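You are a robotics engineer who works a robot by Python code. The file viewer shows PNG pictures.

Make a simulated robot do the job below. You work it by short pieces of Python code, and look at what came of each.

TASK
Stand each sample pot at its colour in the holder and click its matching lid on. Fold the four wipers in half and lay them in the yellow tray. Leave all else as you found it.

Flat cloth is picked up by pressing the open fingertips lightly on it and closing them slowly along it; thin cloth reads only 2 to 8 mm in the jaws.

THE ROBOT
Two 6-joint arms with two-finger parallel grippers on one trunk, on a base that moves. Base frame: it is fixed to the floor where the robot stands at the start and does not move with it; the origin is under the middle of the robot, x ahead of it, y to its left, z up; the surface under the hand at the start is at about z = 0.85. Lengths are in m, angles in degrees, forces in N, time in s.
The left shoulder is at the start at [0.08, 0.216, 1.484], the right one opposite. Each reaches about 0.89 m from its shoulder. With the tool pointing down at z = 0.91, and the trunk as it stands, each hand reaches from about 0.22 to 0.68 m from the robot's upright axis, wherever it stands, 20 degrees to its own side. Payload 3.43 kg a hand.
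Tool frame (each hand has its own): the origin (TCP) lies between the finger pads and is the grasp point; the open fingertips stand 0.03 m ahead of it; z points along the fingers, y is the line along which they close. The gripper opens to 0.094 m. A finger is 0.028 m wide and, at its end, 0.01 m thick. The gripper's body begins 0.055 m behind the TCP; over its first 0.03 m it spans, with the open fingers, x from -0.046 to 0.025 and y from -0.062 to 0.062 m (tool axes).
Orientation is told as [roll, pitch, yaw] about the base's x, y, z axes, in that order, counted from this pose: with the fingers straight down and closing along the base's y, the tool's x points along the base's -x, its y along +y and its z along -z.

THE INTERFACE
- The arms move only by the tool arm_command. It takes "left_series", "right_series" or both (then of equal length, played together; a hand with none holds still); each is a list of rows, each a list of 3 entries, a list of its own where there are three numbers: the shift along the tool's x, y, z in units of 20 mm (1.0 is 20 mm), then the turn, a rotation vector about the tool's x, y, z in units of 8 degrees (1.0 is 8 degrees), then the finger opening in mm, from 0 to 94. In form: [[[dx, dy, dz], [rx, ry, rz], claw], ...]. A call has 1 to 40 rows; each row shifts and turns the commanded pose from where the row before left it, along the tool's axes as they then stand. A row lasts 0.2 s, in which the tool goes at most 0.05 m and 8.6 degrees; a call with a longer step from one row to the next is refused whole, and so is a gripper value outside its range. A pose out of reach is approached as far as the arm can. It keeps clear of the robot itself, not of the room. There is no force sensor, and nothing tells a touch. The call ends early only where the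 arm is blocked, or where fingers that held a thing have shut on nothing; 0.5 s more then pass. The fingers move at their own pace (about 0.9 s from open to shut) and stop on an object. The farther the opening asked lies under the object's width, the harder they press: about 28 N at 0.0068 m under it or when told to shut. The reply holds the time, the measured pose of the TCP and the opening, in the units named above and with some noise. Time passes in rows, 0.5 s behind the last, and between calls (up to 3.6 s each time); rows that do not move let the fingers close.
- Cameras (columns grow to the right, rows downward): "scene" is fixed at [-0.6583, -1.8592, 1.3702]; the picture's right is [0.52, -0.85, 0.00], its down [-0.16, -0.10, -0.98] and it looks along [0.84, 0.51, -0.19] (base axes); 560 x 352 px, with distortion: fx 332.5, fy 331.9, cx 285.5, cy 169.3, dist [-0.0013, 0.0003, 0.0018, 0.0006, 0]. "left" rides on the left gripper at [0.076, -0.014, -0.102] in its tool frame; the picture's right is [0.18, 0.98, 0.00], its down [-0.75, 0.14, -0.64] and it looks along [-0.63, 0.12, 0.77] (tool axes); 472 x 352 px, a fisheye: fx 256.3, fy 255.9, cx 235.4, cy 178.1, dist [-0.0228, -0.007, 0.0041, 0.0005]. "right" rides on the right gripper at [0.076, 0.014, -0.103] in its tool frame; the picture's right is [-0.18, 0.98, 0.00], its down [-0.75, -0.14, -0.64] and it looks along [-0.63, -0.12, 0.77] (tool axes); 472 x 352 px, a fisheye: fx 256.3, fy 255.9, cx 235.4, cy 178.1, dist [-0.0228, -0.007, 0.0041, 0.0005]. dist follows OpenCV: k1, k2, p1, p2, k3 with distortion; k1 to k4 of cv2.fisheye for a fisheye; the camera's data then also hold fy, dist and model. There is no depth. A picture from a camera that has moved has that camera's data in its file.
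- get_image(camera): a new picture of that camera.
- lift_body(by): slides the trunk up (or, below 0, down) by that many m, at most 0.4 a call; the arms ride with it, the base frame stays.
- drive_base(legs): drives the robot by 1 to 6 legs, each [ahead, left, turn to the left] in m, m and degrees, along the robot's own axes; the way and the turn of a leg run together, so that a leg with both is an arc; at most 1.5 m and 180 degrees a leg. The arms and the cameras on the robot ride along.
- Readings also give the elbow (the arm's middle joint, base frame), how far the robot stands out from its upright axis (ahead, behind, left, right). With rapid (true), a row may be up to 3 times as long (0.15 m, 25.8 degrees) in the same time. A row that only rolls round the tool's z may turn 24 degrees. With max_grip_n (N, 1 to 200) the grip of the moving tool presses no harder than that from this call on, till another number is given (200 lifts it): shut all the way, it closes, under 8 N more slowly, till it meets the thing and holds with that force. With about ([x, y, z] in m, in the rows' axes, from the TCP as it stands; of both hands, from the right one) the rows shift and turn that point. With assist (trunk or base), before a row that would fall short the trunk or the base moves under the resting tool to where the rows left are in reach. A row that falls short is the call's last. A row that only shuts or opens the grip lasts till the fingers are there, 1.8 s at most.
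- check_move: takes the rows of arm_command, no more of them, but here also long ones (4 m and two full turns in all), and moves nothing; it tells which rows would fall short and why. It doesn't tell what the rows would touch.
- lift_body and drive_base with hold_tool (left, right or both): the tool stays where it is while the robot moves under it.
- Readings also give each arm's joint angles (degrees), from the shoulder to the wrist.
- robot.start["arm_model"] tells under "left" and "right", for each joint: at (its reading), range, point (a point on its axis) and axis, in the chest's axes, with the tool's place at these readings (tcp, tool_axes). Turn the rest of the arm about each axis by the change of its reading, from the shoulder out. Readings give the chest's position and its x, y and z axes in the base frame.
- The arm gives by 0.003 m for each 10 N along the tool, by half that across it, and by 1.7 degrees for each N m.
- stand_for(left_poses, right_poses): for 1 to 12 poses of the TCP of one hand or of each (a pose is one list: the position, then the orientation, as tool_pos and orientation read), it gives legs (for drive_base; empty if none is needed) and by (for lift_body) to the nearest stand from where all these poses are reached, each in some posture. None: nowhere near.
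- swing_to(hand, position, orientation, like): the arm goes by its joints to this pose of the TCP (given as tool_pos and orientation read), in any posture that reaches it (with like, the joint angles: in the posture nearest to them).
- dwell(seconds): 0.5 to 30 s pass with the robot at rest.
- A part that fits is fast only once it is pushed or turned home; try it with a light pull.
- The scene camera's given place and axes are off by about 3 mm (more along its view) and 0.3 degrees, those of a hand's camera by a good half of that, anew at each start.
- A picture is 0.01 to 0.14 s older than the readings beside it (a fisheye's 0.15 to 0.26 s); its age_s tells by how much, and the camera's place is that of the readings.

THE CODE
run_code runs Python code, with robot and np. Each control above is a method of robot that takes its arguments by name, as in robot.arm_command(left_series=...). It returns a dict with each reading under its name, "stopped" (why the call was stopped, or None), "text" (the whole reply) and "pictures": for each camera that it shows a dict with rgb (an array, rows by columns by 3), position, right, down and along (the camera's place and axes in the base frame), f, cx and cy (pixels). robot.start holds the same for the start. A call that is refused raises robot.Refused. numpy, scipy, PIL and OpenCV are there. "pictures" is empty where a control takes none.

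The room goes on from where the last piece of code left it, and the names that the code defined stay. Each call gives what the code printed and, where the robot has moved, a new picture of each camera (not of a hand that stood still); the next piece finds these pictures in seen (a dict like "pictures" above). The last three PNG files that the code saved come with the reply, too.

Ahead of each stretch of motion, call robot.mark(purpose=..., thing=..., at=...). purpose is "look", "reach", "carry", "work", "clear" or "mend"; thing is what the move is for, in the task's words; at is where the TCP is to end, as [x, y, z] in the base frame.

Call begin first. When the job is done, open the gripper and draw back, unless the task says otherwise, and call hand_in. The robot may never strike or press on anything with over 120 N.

Request:
begin()

```text
The code runs in /workdir/runs/start0.
time: 0.0
left_tool_pos: [0.4879, -0.038, 1.0174]
left_orientation: [0.0, 0.0, 0.0]
left_opening: 0.0941
left_joint angles: [-31.9, 21.4, 0.0, 86.5, 0.0, -107.9, 31.9]
left_elbow: [0.221, 0.128, 1.16]
right_tool_pos: [0.4358, -0.4901, 1.0399]
right_orientation: [0.0, 0.0, -0.1]
right_opening: 0.0941
right_joint angles: [37.7, 17.5, 0.0, 96.5, 0.0, -114.0, -37.6]
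right_elbow: [0.194, -0.304, 1.15]
trunk travel left (down, up): [-0.816, 0.024]
robot x, y, heading: [0.0038, -0.0007, -0.2]
stands out: [0.54, 0.33, 0.31, 0.55]
chest position: [0.0003, -0.0002, 1.4843]
chest axes: [[1.0, 0.0, -0.0002], [0.0, 1.0, 0.0001], [0.0002, -0.0001, 1.0]]
at 0 s; pictures: scene, right, left
```

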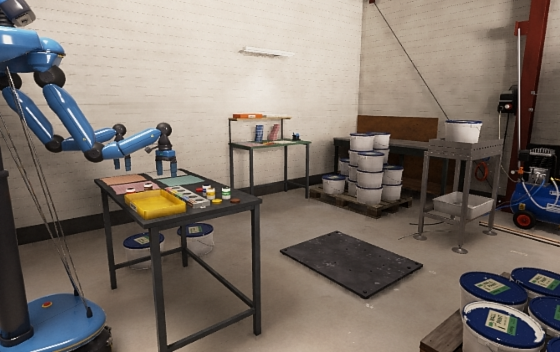

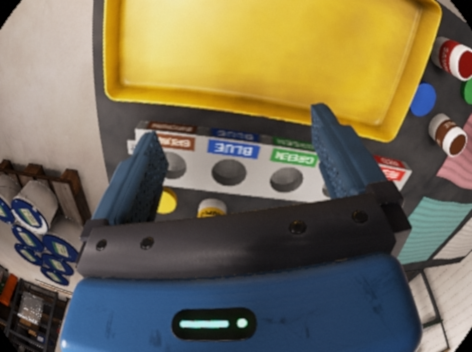

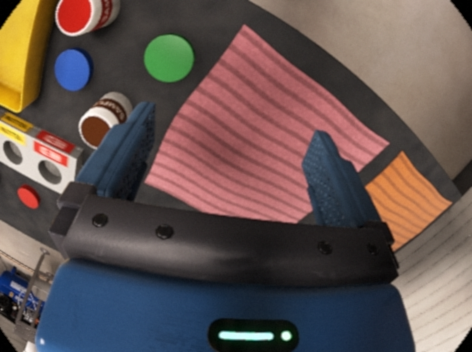

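```python
from PIL import Image
import cv2, json
s=robot.start
print(s.keys())
for k,v in s.items():
    if k not in('pictures','text'): print(k,v)
for c,p in s['pictures'].items():
    print(c,{k:v for k,v in p.items() if k!='rgb'})
im=Image.fromarray(s['pictures']['scene']['rgb'])
im.crop((80,140,280,250)).resize((1400,770),Image.LANCZOS).save('a.png')
Image.fromarray(s['pictures']['left']['rgb']).resize((1416,1056),Image.LANCZOS).save('b.png')
Image.fromarray(s['pictures']['right']['rgb']).resize((1416,1056),Image.LANCZOS).save('c.png')
```

```text
dict_keys(['stopped', 'text', 'time', 'left_tool_pos', 'left_orientation', 'left_opening', 'left_joint angles', 'left_elbow', 'right_tool_pos', 'right_orientation', 'right_opening', 'right_joint angles', 'right_elbow', 'trunk travel left (down, up)', 'robot x, y, heading', 'stands out', 'chest position', 'chest axes', 'pictures', 'arm_model'])
stopped None
time 0.0
left_tool_pos [0.4879, -0.038, 1.0174]
left_orientation [0.0, 0.0, 0.0]
left_opening 0.0941
left_joint angles [-31.9, 21.4, 0.0, 86.5, 0.0, -107.9, 31.9]
left_elbow [0.221, 0.128, 1.16]
right_tool_pos [0.4358, -0.4901, 1.0399]
right_orientation [0.0, 0.0, -0.1]
right_opening 0.0941
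right_joint angles [37.7, 17.5, 0.0, 96.5, 0.0, -114.0, -37.6]
right_elbow [0.194, -0.304, 1.15]
trunk travel left (down, up) [-0.816, 0.024]
robot x, y, heading [0.0038, -0.0007, -0.2]
stands out [0.54, 0.33, 0.31, 0.55]
chest position [0.0003, -0.0002, 1.4843]
chest axes [[1.0, 0.0, -0.0002], [0.0, 1.0, 0.0001], [0.0002, -0.0001, 1.0]]
arm_model {'left': {'at': [-31.88, 21.37, 0.0, 86.51, -0.01, -107.9, 31.86], 'range': [[-107.0, 107.0], [-66.0, 124.0], [0.0, 0.0], [2.0, 147.0], [-164.0, 164.0], [-115.0, 115.0], [-172.0, 172.0]], 'point': [[0.0797, 0.2158, 0.1021], [0.0797, 0.2158, 0.0002], [0.1133, 0.1949, -0.101], [0.2212, 0.1278, -0.3238], [0.3129, 0.0707, -0.3278], [0.4874, -0.0378, -0.2614], [0.4874, -0.0378, -0.3314]], 'axis': [[-0.0002, 0.0001, 1.0], [-0.5281, -0.8492, 0.0], [0.0, 0.0, 0.0], [-0.5281, -0.8492, 0.0], [-0.8081, 0.5026, -0.3074], [-0.5281, -0.8492, -0.0001], [-0.0001, -0.0001, 1.0]], 'slides': [False, False, False, False, False, False, False], 'tcp': [0.4875, -0.0378, -0.4664], 'tool_axes': [[-1.0, 0.0003, -0.0001], [0.0003, 1.0, 0.0001], [0.0001, 0.0001, -1.0]]}, 'right': {'at': [37.65, 17.47, 0.0, 96.55, -0.02, -114.04, -37.6], 'range': [[-107.0, 107.0], [-66.0, 124.0], [0.0, 0.0], [2.0, 147.0], [-164.0, 164.0], [-115.0, 115.0], [-172.0, 172.0]], 'point': [[0.0797, -0.2154, 0.1021], [0.0797, -0.2155, 0.0003], [0.1055, -0.2354, -0.1035], [0.1938, -0.3035, -0.3343], [0.2793, -0.3694, -0.3268], [0.4354, -0.4899, -0.2388], [0.4354, -0.4899, -0.3088]], 'axis': [[0.0002, -0.0001, -1.0], [-0.6108, -0.7918, 0.0], [0.0, 0.0, 0.0], [-0.6108, -0.7918, 0.0], [0.7231, -0.5579, 0.4072], [-0.6109, -0.7917, 0.0002], [-0.0003, -0.0001, -1.0]], 'slides': [False, False, False, False, False, False, False], 'tcp': [0.4353, -0.4899, -0.4438], 'tool_axes': [[-1.0, 0.001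, 0.0003], [0.001, 1.0, -0.0001], [-0.0003, -0.0001, -1.0]]}}
scene {'position': array([-0.6583, -1.8592,  1.3702]), 'right': array([ 0.5202, -0.8541,  0.    ]), 'down': array([-0.1647, -0.1003, -0.9812]), 'along': array([ 0.838 ,  0.5104, -0.1928]), 'f': 332.5, 'cx': 285.5, 'cy': 169.3, 'fy': 331.9, 'dist': array([-0.0013,  0.0003,  0.0018,  0.0006,  0.    ]), 'model': 'radial', 'age_s': 0.096}
right {'position': array([ 0.3589, -0.4767,  1.1432]), 'right': array([ 0.1846,  0.9828, -0.001 ]), 'down': array([ 0.7543, -0.141 ,  0.6411]), 'along': array([ 0.63  , -0.1191, -0.7674]), 'f': 256.3, 'cx': 235.4, 'cy': 178.1, 'fy': 255.9, 'dist': array([-0.0228, -0.007 ,  0.0041,  0.0005]), 'model': 'fisheye', 'age_s': 0.238}
left {'position': array([ 0.4119, -0.0529,  1.1203]), 'right': array([-1.844e-01,  9.829e-01, -3.000e-04]), 'down': array([0.7543, 0.1417, 0.6411]), 'along': array([ 0.6301,  0.118 , -0.7675]), 'f': 256.3, 'cx': 235.4, 'cy': 178.1, 'fy': 255.9, 'dist': array([-0.0228, -0.007 ,  0.0041,  0.0005]), 'model': 'fisheye', 'age_s': 0.211}
at 0 s; pictures: a.png, b.png, c.png
```

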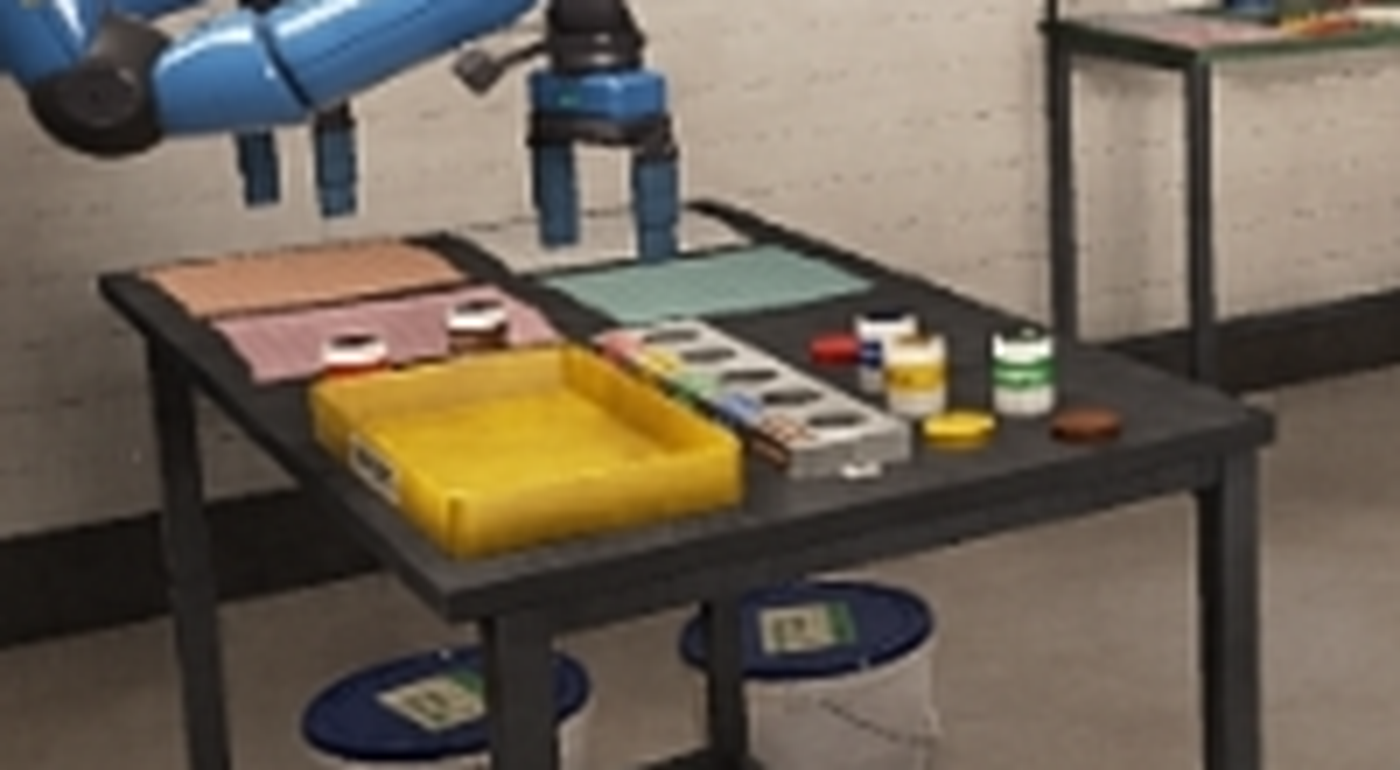

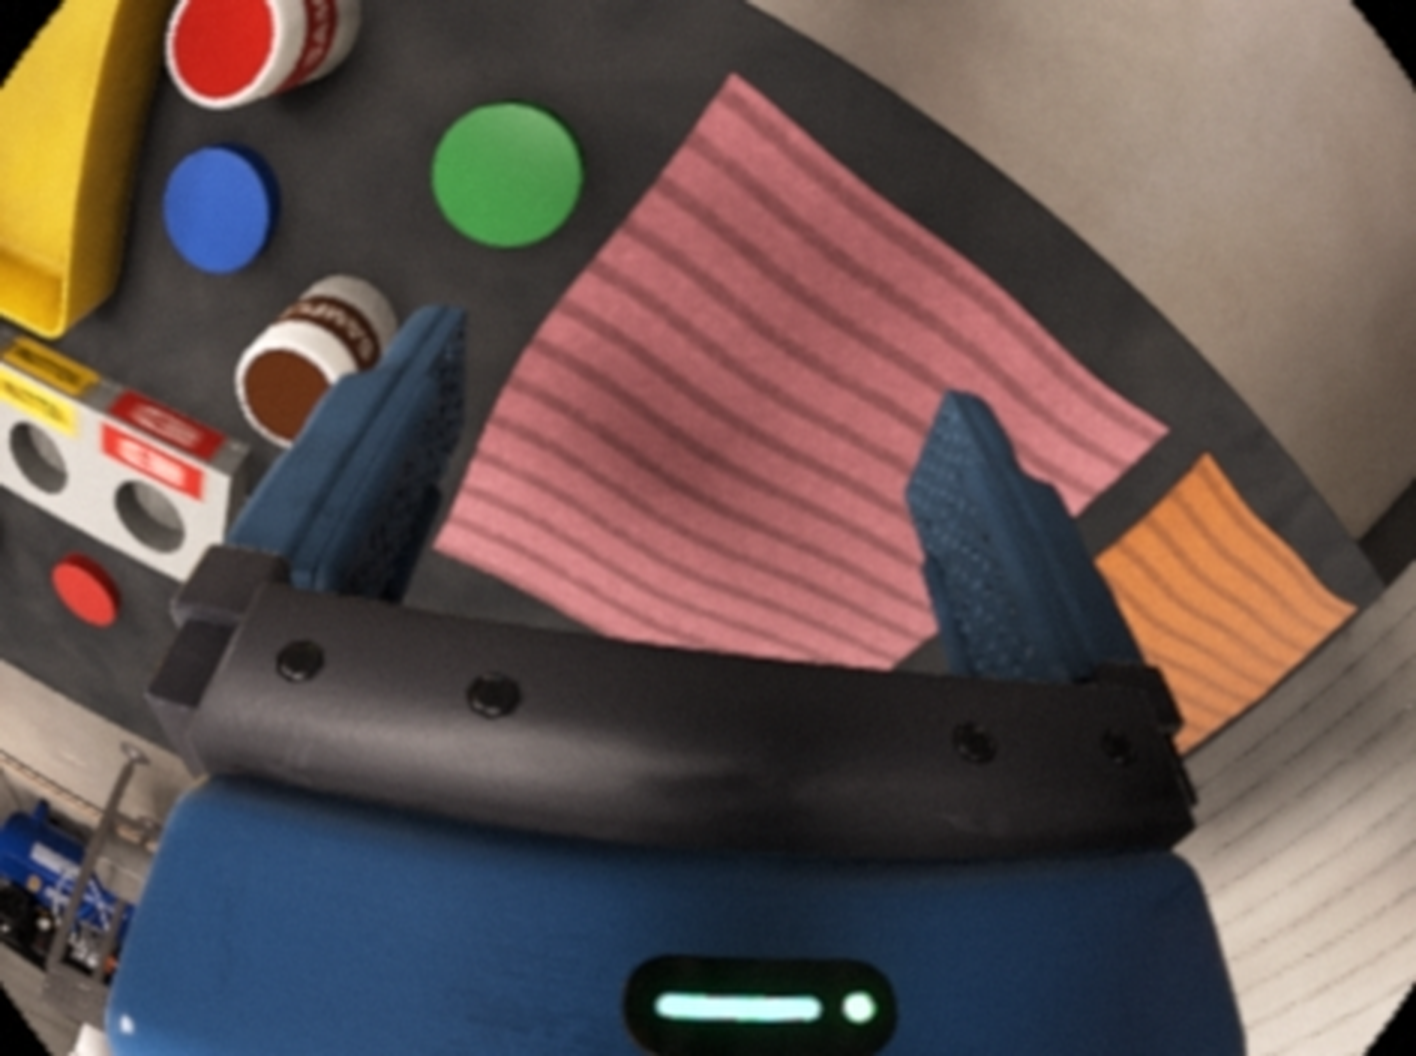

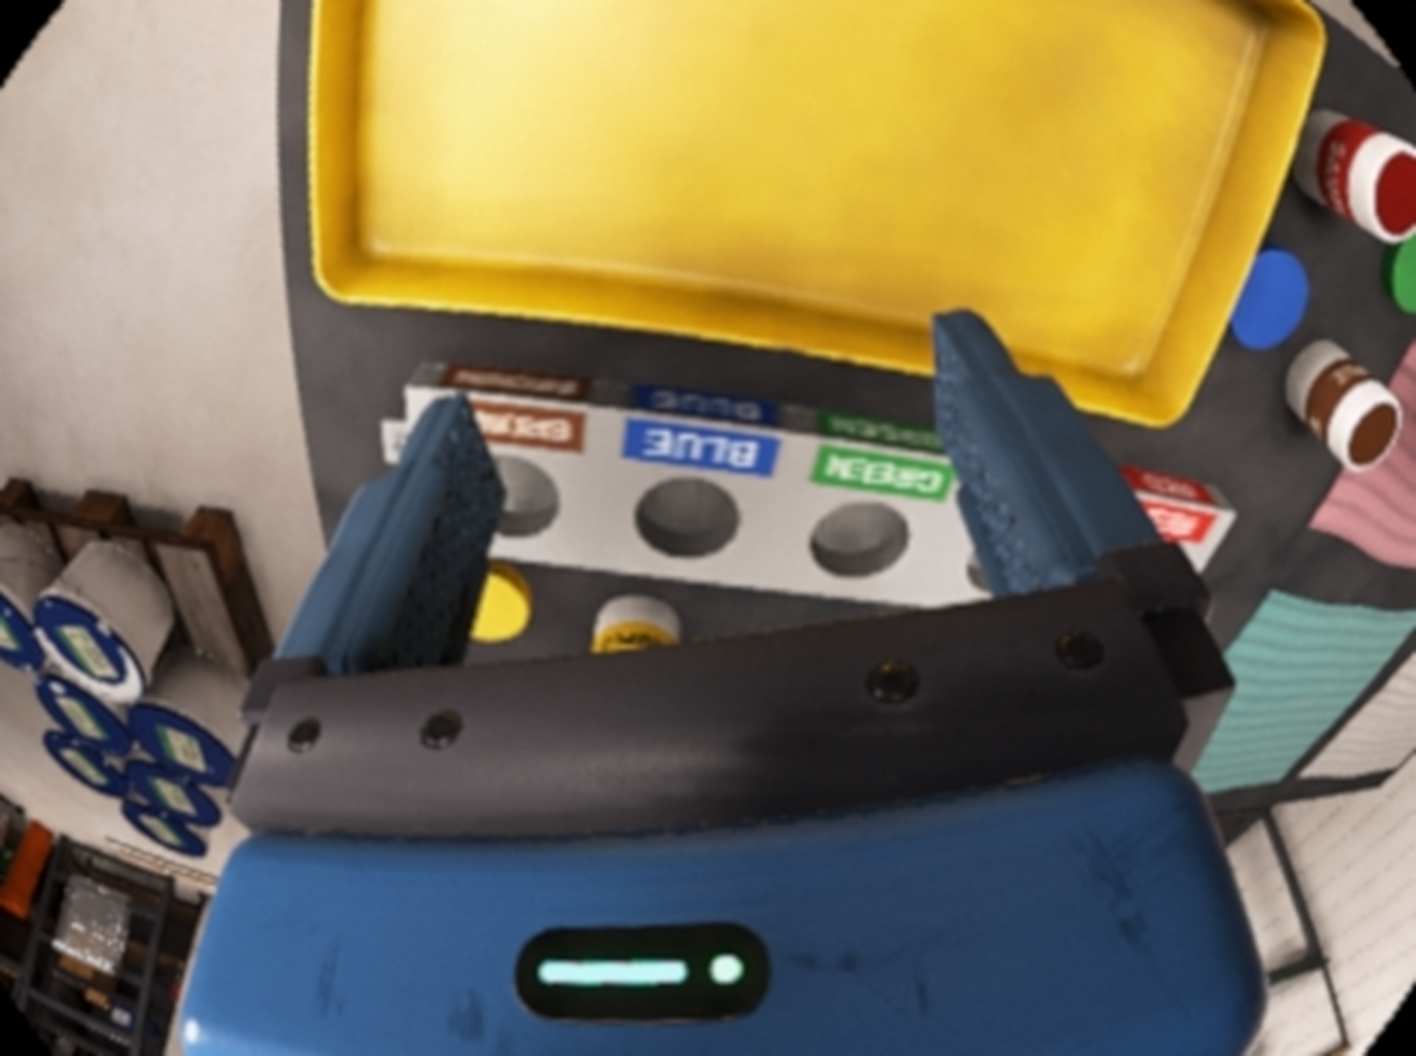

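```python
from scipy.spatial.transform import Rotation as Rot
from PIL import ImageDraw
def proj(p,P):
    P=np.asarray(P,float); sh=P.shape[:-1]; P=P.reshape(-1,3)-p['position']
    x=P@p['right'];y=P@p['down'];z=P@p['along']
    d=p['dist']
    if p['model']=='fisheye':
        r=np.hypot(x,y); th=np.arctan2(r,z)
        td=th*(1+d[0]*th**2+d[1]*th**4+d[2]*th**6+d[3]*th**8)
        sc=td/np.maximum(r,1e-9)
        u=p['f']*x*sc+p['cx'];v=p['fy']*y*sc+p['cy']
        u=np.where(th>1.5,-999,u)
    else:
        a=x/z;b=y/z;r2=a*a+b*b;k=1+d[0]*r2+d[1]*r2**2+d[4]*r2**3
        u=p['f']*(a*k+2*d[2]*a*b+d[3]*(r2+2*a*a))+p['cx'];v=p['fy']*(b*k+d[2]*(r2+2*b*b)+2*d[3]*a*b)+p['cy']
    return np.stack([u,v],-1).reshape(sh+(2,))
def ray(p,u,v):
    a=(u-p['cx'])/p['f'];b=(v-p['cy'])/p['fy'];d=p['dist']
    if p['model']=='fisheye':
        td=np.hypot(a,b);th=td
        for i in range(20): th=td/(1+d[0]*th**2+d[1]*th**4+d[2]*th**6+d[3]*th**8)
        sc=np.sin(th)/max(td,1e-9); r=a*sc*p['right']+b*sc*p['down']+np.cos(th)*p['along']
    else:
        K=np.array([[p['f'],0,p['cx']],[0,p['fy'],p['cy']],[0,0,1]])
        a,b=cv2.undistortPoints(np.array([[[u,v]]],float),K,np.array(d))[0,0]
        r=a*p['right']+b*p['down']+p['along']
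    return r/np.linalg.norm(r)
def hit(p,u,v,z):
    r=ray(p,u,v);t=(z-p['position'][2])/r[2];return p['position']+t*r
def tri(obs):
    A=np.zeros((3,3));b=np.zeros(3)
    for p,u,v in obs:
        r=ray(p,u,v);M=np.eye(3)-np.outer(r,r);A+=M;b+=M@p['position']
    X=np.linalg.solve(A,b)
    return X,[np.round(proj(p,X)-[u,v],1) for p,u,v in obs]
def ortho(p,z,x0,x1,y0,y1,res=0.001,grid=0.05,name=None):
    # picture: up = +x, left = +y
    xs=np.arange(x1,x0,-res);ys=np.arange(y1,y0,-res)
    X,Y=np.meshgrid(xs,ys,indexing='ij')
    uv=proj(p,np.stack([X,Y,np.full_like(X,z)],-1)).astype(np.float32)
    im=cv2.remap(p['rgb'],uv[...,0],uv[...,1],cv2.INTER_CUBIC)
    I=Image.fromarray(im)
    if grid:
        D=ImageDraw.Draw(I,'RGBA')
        for x in np.arange(np.ceil(x0/grid)*grid,x1,grid):
            r=(x1-x)/res;D.line([(0,r),(I.width,r)],fill=(0,255,255,70));D.text((2,r),f'{x:.2f}',fill=(0,255,255,255))
        for y in np.arange(np.ceil(y0/grid)*grid,y1,grid):
            c=(y1-y)/res;D.line([(c,0),(c,I.height)],fill=(0,255,255,70));D.text((c+2,2),f'{y:.2f}',fill=(0,255,255,255))
    if name: I.save(name)
    return I
S=s['pictures']
ortho(S['scene'],0.85,0.2,1.0,-0.8,0.6,name='a.png')
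ortho(S['left'],0.85,0.2,1.0,-0.8,0.6,name='b.png')
ortho(S['right'],0.85,0.2,1.0,-0.8,0.6,name='c.png')
```

```text
at 0 s; pictures: a.png, b.png, c.png
```

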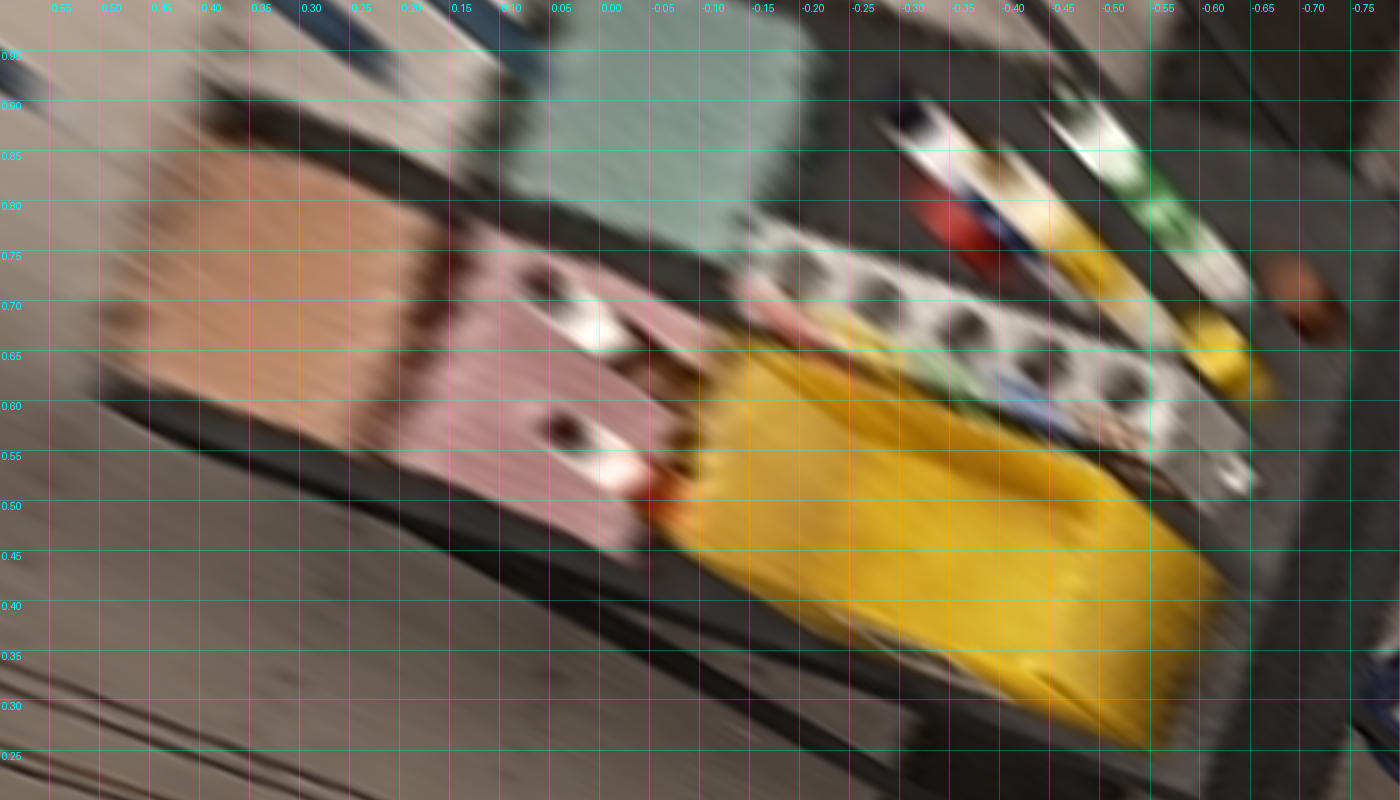

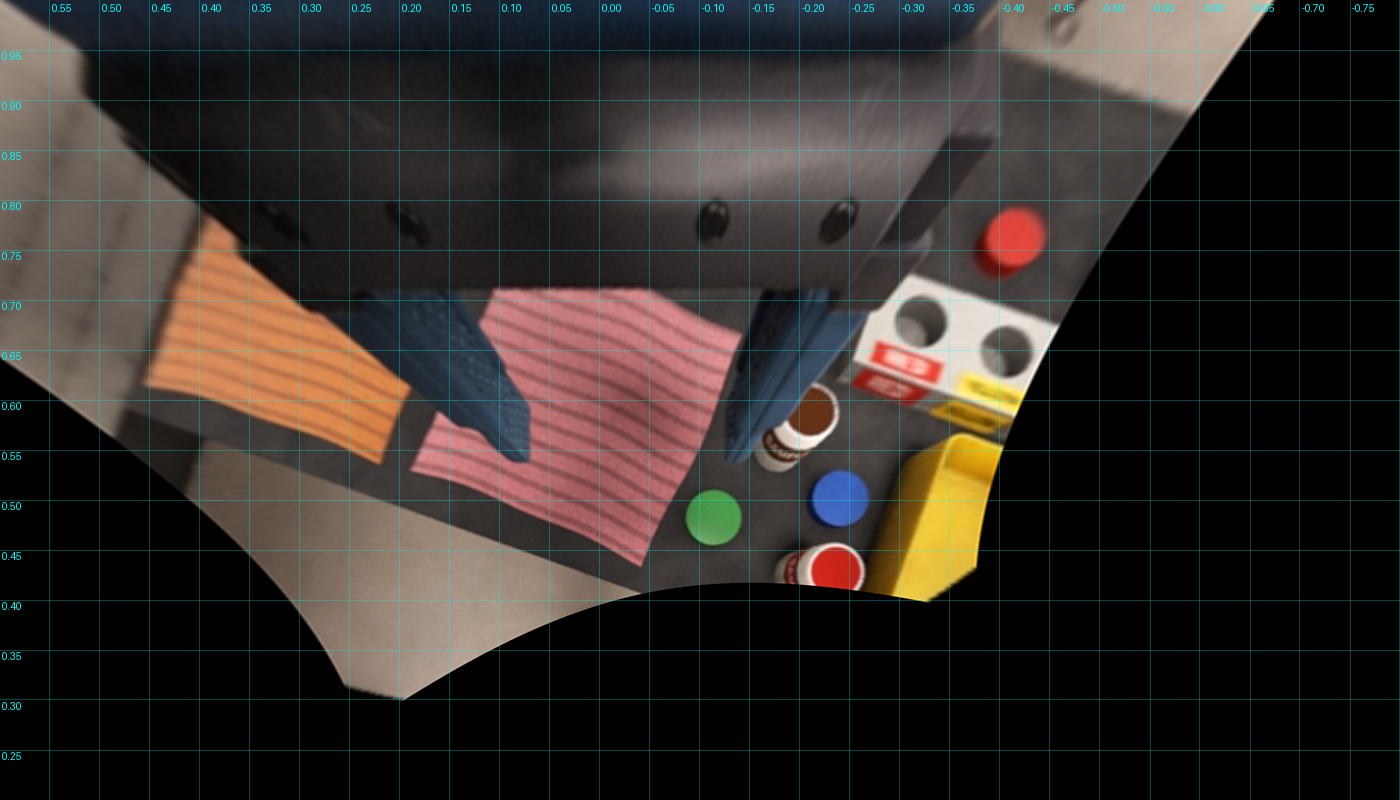

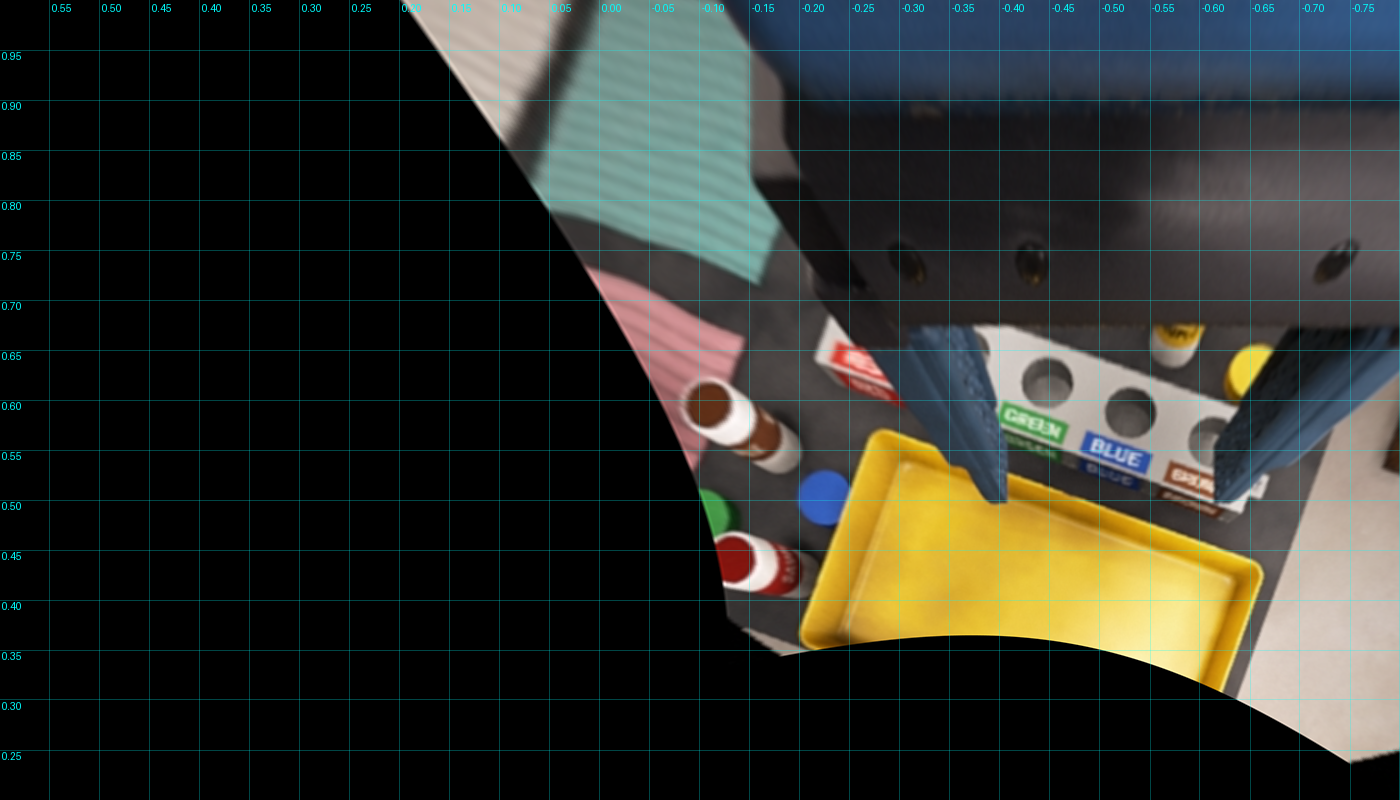

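```python
L,R,SC=S['left'],S['right'],S['scene']
def z3(u,v): return ((u+.5)/3-.5,(v+.5)/3-.5)
def sc7(u,v): return (80+(u+.5)/7-.5,140+(v+.5)/7-.5)
print('pink corner',tri([(L,*z3(434,547)),(R,*z3(1309,524))]))
print('brown paint',tri([(L,*z3(284,393)),(R,*z3(1373,433))]))
print('blue lid',tri([(L,*z3(218,209)),(R,*z3(1268,298))]))
print('red label',tri([(L,*z3(202,499)),(R,*z3(1203,541))]))
print('red label2',tri([(L,*z3(204,470)),(R,*z3(1217,512))]))
print('red lid',tri([(L,*z3(82,591)),(SC,*sc7(843,346))]))
print('red hole',tri([(L,*z3(149,515)),(SC,*sc7(673,334))]))
print('green hole',tri([(R,*z3(859,539)),(SC,*sc7(748,374))]))
print('blue hole',tri([(R,*z3(687,517)),(SC,*sc7(790,396))]))
print('tray corner',tri([(L,*z3(55,335)),(R,*z3(1175,420))]))
print('pink c',tri([(L,*z3(734,72)),(SC,*sc7(252,384))]))
print('orange c',tri([(L,*z3(1357,608)),(SC,*sc7(137,271))]))
def crop(p,box,k,name):
    Image.fromarray(p['rgb']).crop(box).resize(((box[2]-box[0])*k,(box[3]-box[1])*k),Image.BICUBIC).save(name)
crop(L,(0,0,220,220),6,'a.png')
crop(R,(352,10,472,200),6,'b.png')
# average a few scene pictures
ims=[robot.get_image(camera='scene')['pictures']['scene']['rgb'].astype(float) for i in range(8)]
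SCa=dict(SC);SCa['rgb']=np.mean(ims,0).astype(np.uint8)
crop(SCa,(160,170,260,220),14,'c.png')
```

```text
pink corner (array([ 0.6648696 , -0.14067919,  0.84838789]), [array([ 0.2, -1.1]), array([0.1, 0.9])])
brown paint (array([ 0.55019764, -0.17838196,  0.90598259]), [array([ 0.1, -0.7]), array([0. , 0.5])])
blue lid (array([ 0.49826093, -0.23223838,  0.85754087]), [array([ 0.1, -0.3]), array([0. , 0.3])])
red label (array([ 0.63440323, -0.2543124 ,  0.87450947]), [array([ 0.1, -0.8]), array([0.1, 0.7])])
red label2 (array([ 0.61649856, -0.24891944,  0.87350831]), [array([ 0.2, -1.2]), array([0.1, 1.1])])
red lid (array([ 0.74323651, -0.39719722,  0.8630606 ]), [array([-0.1,  0.3]), array([-0.1,  0.1])])
red hole (array([ 0.64952294, -0.29159758,  0.87968507]), [array([-0.4,  0.9]), array([-0.2,  0.2])])
green hole (array([ 0.58885286, -0.45052474,  0.88168161]), [array([-0.1,  0.3]), array([-0.1,  0. ])])
blue hole (array([ 0.56345899, -0.52452716,  0.88030581]), [array([-0.1,  0.4]), array([-0.1,  0.1])])
tray corner (array([ 0.53799231, -0.30553492,  0.89500255]), [array([ 0.2, -1.2]), array([0.1, 1.2])])
pink c (array([ 0.42995737, -0.0382037 ,  0.85313556]), [array([ 2.4, -2.5]), array([ 0.6, -0.1])])
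orange c (array([0.60696223, 0.44200701, 0.85892098]), [array([ 0.9, -0.3]), array([0.3, 0.1])])
at 0 s; pictures: a.png, b.png, c.png
```

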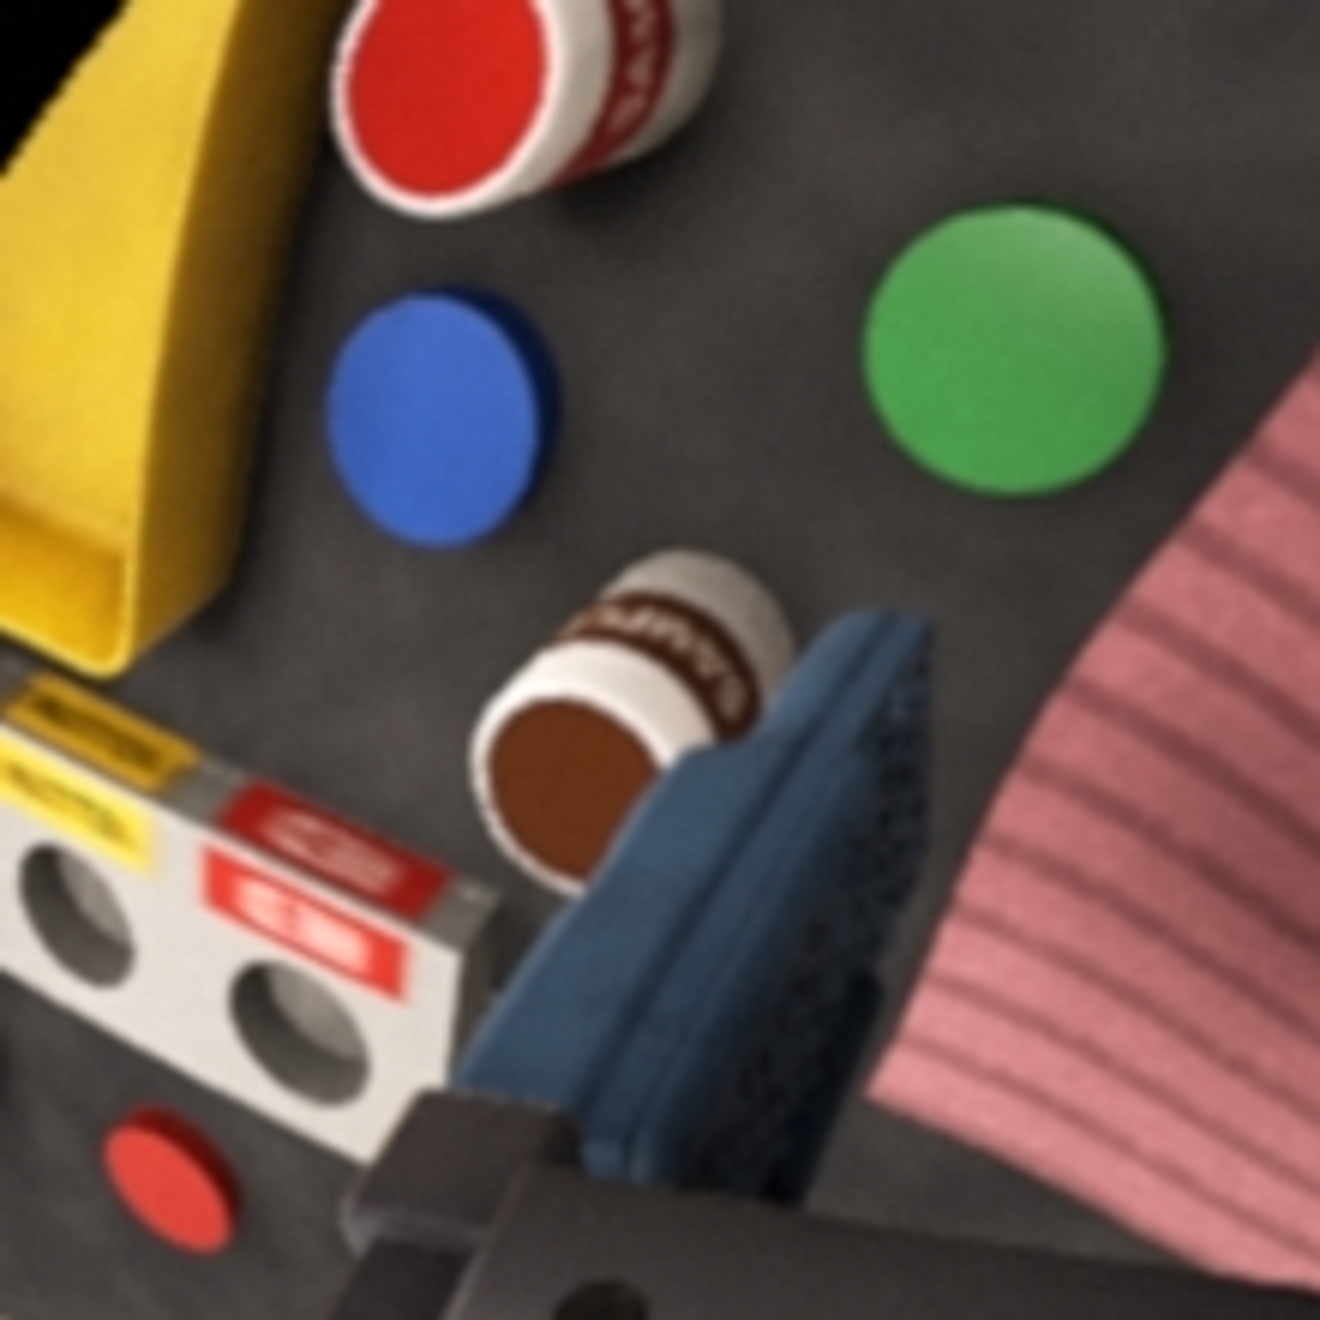

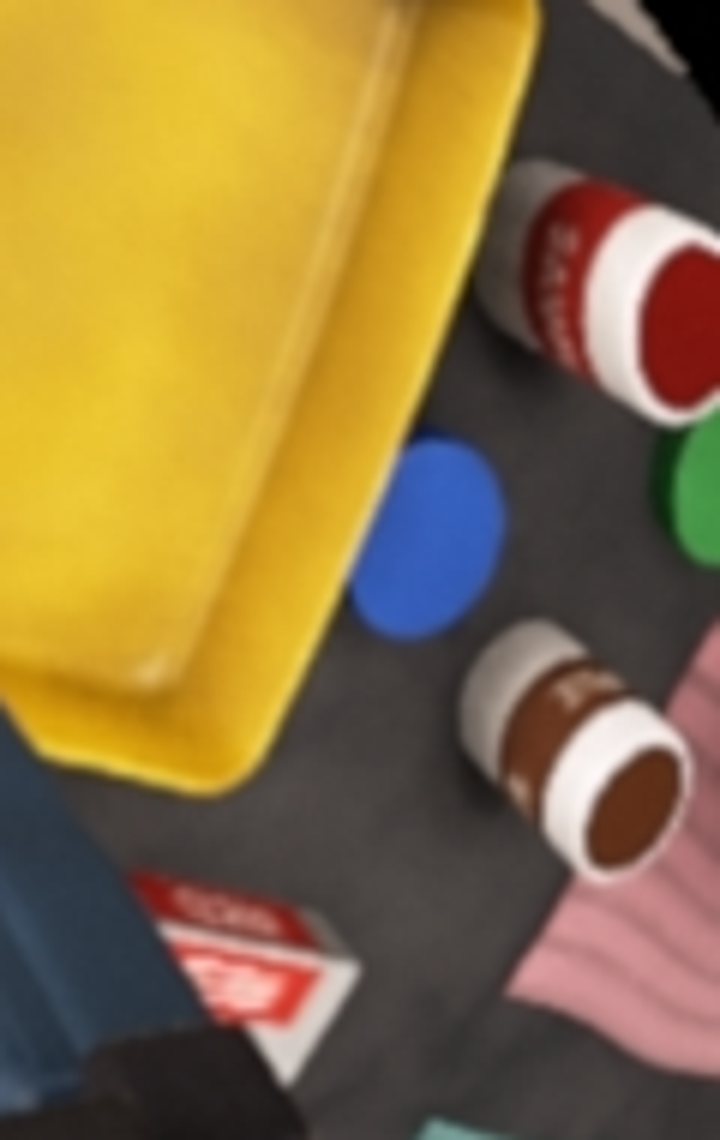

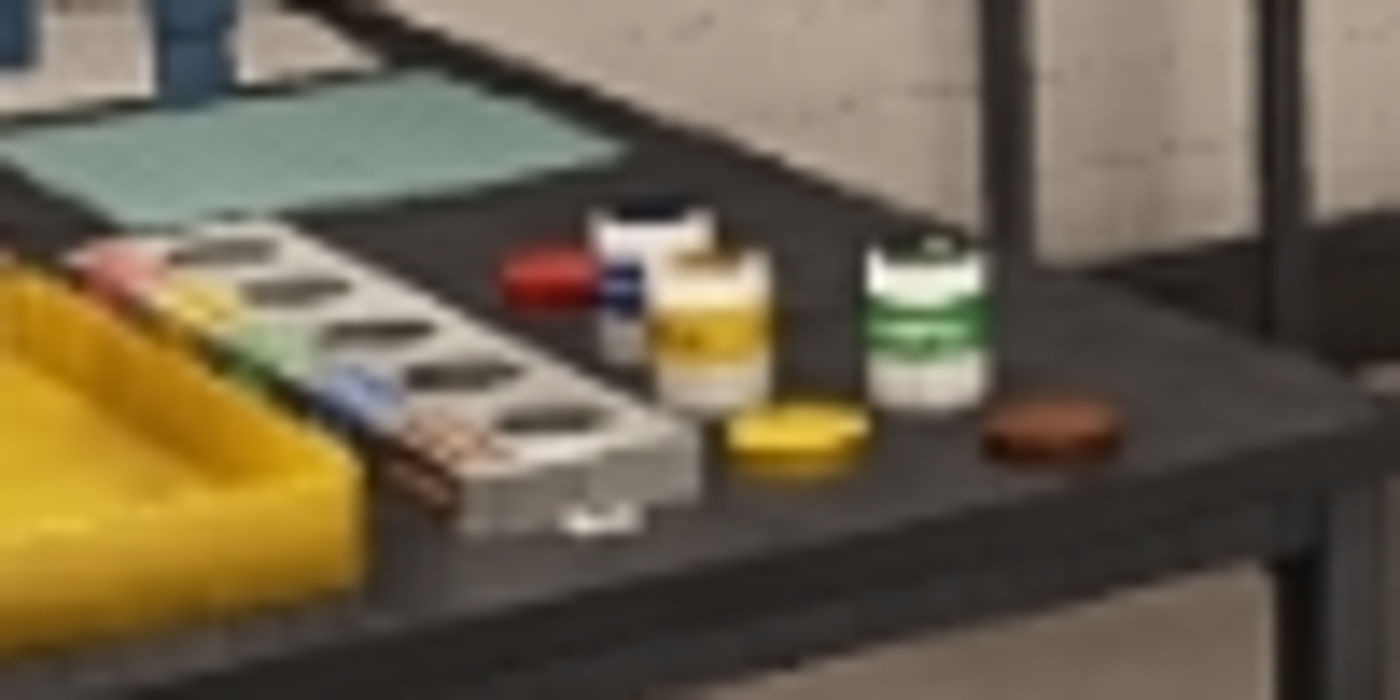

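```python
crop(SCa,(0,150,280,352),5,'a.png')
crop(SCa,(0,0,200,200),5,'b.png')
ortho(SCa,0.0,-0.5,1.4,-1.0,1.0,res=0.002,grid=0.1,name='c.png')
```

```text
at 0 s; pictures: a.png, b.png, c.png
```

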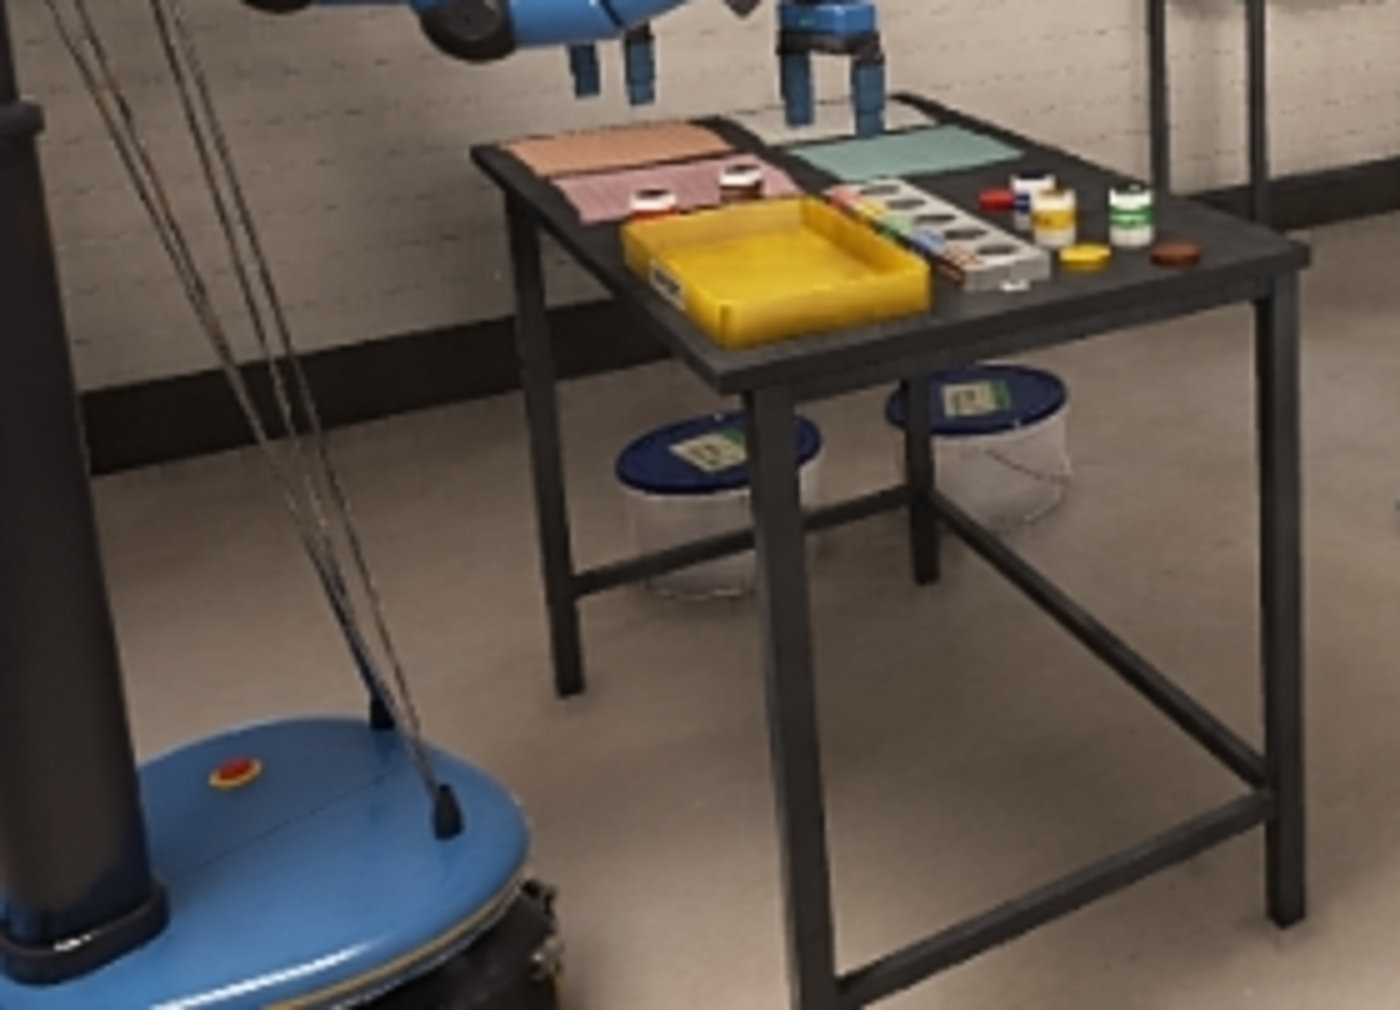

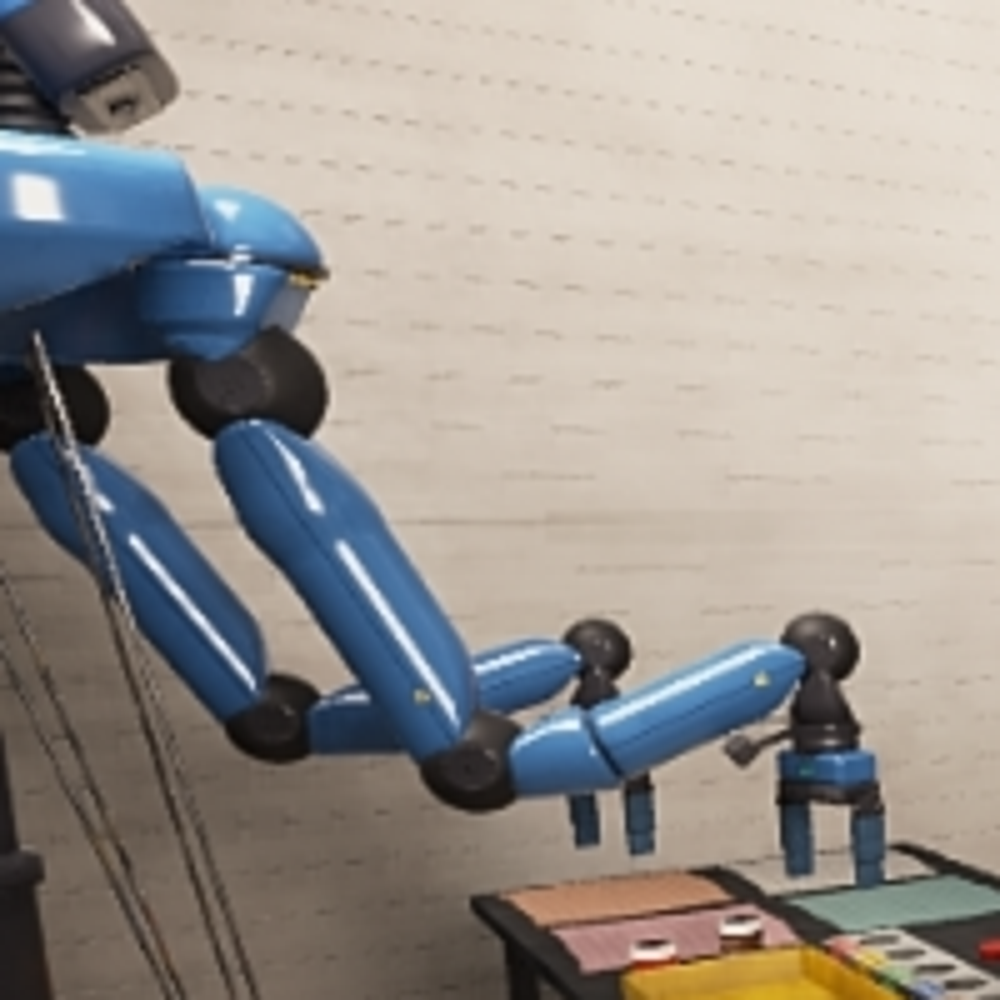

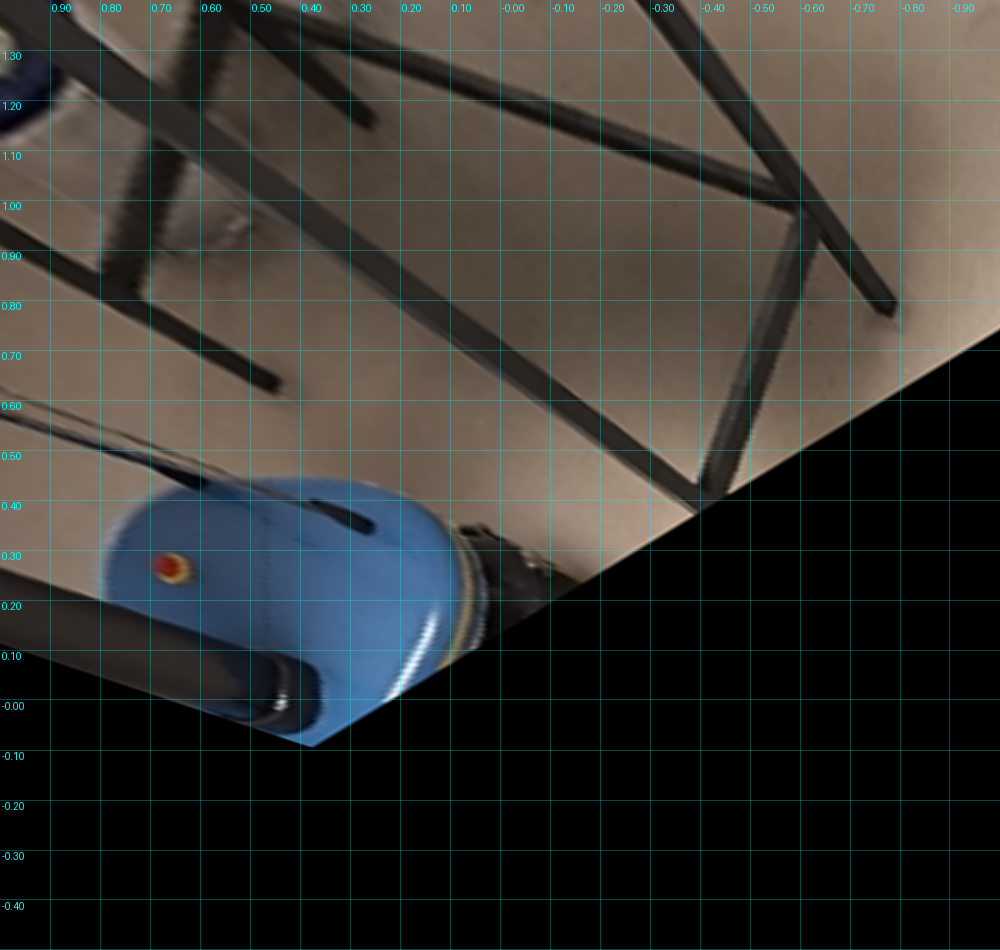

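```python
from scipy.optimize import least_squares
from scipy.ndimage import map_coordinates, gaussian_filter
def avg(cam,n=4):
    ps=[robot.get_image(camera=cam)['pictures'][cam] for i in range(n)]
    p=dict(ps[-1]);p['rgb']=np.mean([q['rgb'].astype(float) for q in ps],0).round().astype(np.uint8)
    for k in('position','right','down','along'): p[k]=np.mean([q[k] for q in ps],0)
    return p
def circ(c,r,n=72,a0=0,a1=360):
    a=np.radians(np.linspace(a0,a1,n,endpoint=False));return np.stack([c[0]+r*np.cos(a),c[1]+r*np.sin(a),np.full(n,c[2])],-1)
def edges(p,c,r,w=3,n=72,a0=0,a1=360,thr=8,feat=None):
    P=circ(c,r,n,a0,a1);uv=proj(p,P)
    a=np.radians(np.linspace(a0,a1,n,endpoint=False));T=np.stack([-np.sin(a),np.cos(a),0*a],-1)
    t=proj(p,P+1e-4*T)-uv;t/=np.linalg.norm(t,axis=1)[:,None];N=np.stack([t[:,1],-t[:,0]],-1)
    uc=proj(p,np.array(c));N*=np.sign(((uv-uc)*N).sum(1))[:,None]
    img=p['rgb'].astype(float)
    if feat is not None: img=feat(img)[...,None]
    ss=np.arange(-w,w+.01,.1);out=[]
    for q,nn in zip(uv,N):
        pts=q+ss[:,None]*nn
        if pts.min()<1 or pts[:,0].max()>img.shape[1]-2 or pts[:,1].max()>img.shape[0]-2: continue
        def pr(o): return np.stack([map_coordinates(img[...,k],[pts[:,1]+o*nn[1],pts[:,0]+o*nn[0]],order=1) for k in range(img.shape[2])],-1)
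        d=pr(.7)-pr(-.7)
        g=np.linalg.norm(d,axis=1) if feat is None else -d[:,0]
        i=g.argmax()
        if g[i]<thr or i<2 or i>len(ss)-3: continue
        m=(np.abs(ss-ss[i])<1.5)&(g>.6*g[i]);ww=g[m]-.6*g[i]
        out.append(q+nn*(ss[m]@ww/ww.sum()))
    return np.array(out)
def fitc(views,c,r,fixz=False,fixr=False,w=3,it=3,feat=None,thr=8,ret=False):
    c=np.array(c,float)
    views=[v if isinstance(v,tuple) else (v,0,360) for v in views]
    for k in range(it):
        E=[(p,edges(p,c,r,w if k==0 else min(w,2.5),a0=a0,a1=a1,feat=feat,thr=thr)) for p,a0,a1 in views]
        Rs=[(p['position'],np.array([ray(p,*e) for e in es])) for p,es in E if len(es)]
        def res(x):
            z=c[2] if fixz else x[2];rr=r if fixr else x[3];o=[]
            for pos,rs in Rs:
                H=pos+rs*((z-pos[2])/rs[:,2])[:,None];o.append((np.hypot(H[:,0]-x[0],H[:,1]-x[1])-rr)*1000)
            return np.concatenate(o)
        f=least_squares(res,[*c,r],loss='cauchy',f_scale=.3,x_scale=.001)
        c=np.array([f.x[0],f.x[1],c[2] if fixz else f.x[2]]);r=r if fixr else f.x[3]
    e=res(f.x)
    info=f'c={np.round(c,4)} d={2*r:.4f} n={len(e)} med={np.median(np.abs(e)):.2f} in={np.mean(np.abs(e)<.6):.2f}'
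    return c,r,info
def show(p,circles,name,box=None,k=3,pts=[]):
    box=box or (0,0,p['rgb'].shape[1],p['rgb'].shape[0])
    I=Image.fromarray(p['rgb']).crop(box).resize(((box[2]-box[0])*k,(box[3]-box[1])*k),Image.BICUBIC);D=ImageDraw.Draw(I)
    for c,r in circles:
        uv=(proj(p,circ(c,r,60))+.5-box[:2])*k
        for q in uv: D.ellipse([q[0]-1,q[1]-1,q[0]+1,q[1]+1],fill=(255,0,255))
    for P in pts:
        q=(proj(p,np.array(P))+.5-box[:2])*k;D.ellipse([q[0]-2,q[1]-2,q[0]+2,q[1]+2],fill=(0,255,255))
    if name: I.save(name)
    return I
L=avg('left');R=avg('right')
cs=[]
for nm,vs,c,r,kw in [('blue lid',[L,R],(0.498,-0.232,0.858),0.026,{}),
  ('green lid',[L],(0.48,-0.112,0.859),0.026,dict(fixz=True)),
  ('brown paint',[L,R],(0.5502,-0.1784,0.906),0.018,{}),
  ('red paint',[L,R],(0.425,-0.198,0.906),0.018,dict(w=5)),
  ('red hole',[L],(0.652,-0.293,0.877),0.023,dict(fixz=True)),
  ('green hole',[R],(0.592,-0.4505,0.877),0.023,dict(fixz=True)),
  ('blue hole',[R],(0.566,-0.526,0.877),0.023,dict(fixz=True))]:
    c,r,i=fitc(vs,c,r,**kw);print(nm,i);cs.append((c,r))
cs+= [((0.5502,-0.1784,0.849),0.022),((0.5502,-0.1784,0.906),0.022)]
show(L,cs,'a.png',(0,0,220,220),6);show(R,cs,'b.png',(180,10,472,210),5)
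# guy wires
for a in (0.05,0.1,0.15):
    for uv in [(89.4,313),(76,291)]:
        sg=-1 if uv[0]>80 else 1
        r_=ray(SC,*uv);t=(sg*a-SC['position'][1])/r_[1];print(a,np.round(SC['position']+t*r_,3),end=' ')
    print()
for uv in [(7,66),(38,165),(14,150)]:
    r_=ray(SC,*uv);t=(-0.1-SC['position'][1])/r_[1];print(np.round(SC['position']+t*r_,3))
```

```text
blue lid c=[ 0.4987 -0.2335  0.8596] d=0.0536 n=133 med=0.17 in=0.78
green lid c=[ 0.4805 -0.1112  0.859 ] d=0.0533 n=72 med=0.06 in=1.00
brown paint c=[ 0.551  -0.1783  0.9054] d=0.0362 n=135 med=0.38 in=0.64
red paint c=[ 0.4252 -0.1978  0.9084] d=0.0418 n=87 med=0.32 in=0.66
red hole c=[ 0.6519 -0.2937  0.877 ] d=0.0464 n=70 med=0.15 in=0.99
green hole c=[ 0.5936 -0.4497  0.877 ] d=0.0462 n=72 med=0.14 in=1.00
blue hole c=[ 0.5665 -0.5252  0.877 ] d=0.0462 n=72 med=0.11 in=1.00
0.05 [ 0.199 -0.05   0.221] 0.05 [0.19 0.05 0.33] 
0.1 [ 0.175 -0.1    0.253] 0.1 [0.212 0.1   0.302] 
0.15 [ 0.151 -0.15   0.285] 0.15 [0.235 0.15  0.275] 
[-0.027 -0.1    1.531]
[ 0.034 -0.1    1.096]
[-0.048 -0.1    1.176]
at 0 s; pictures: a.png, b.png
```

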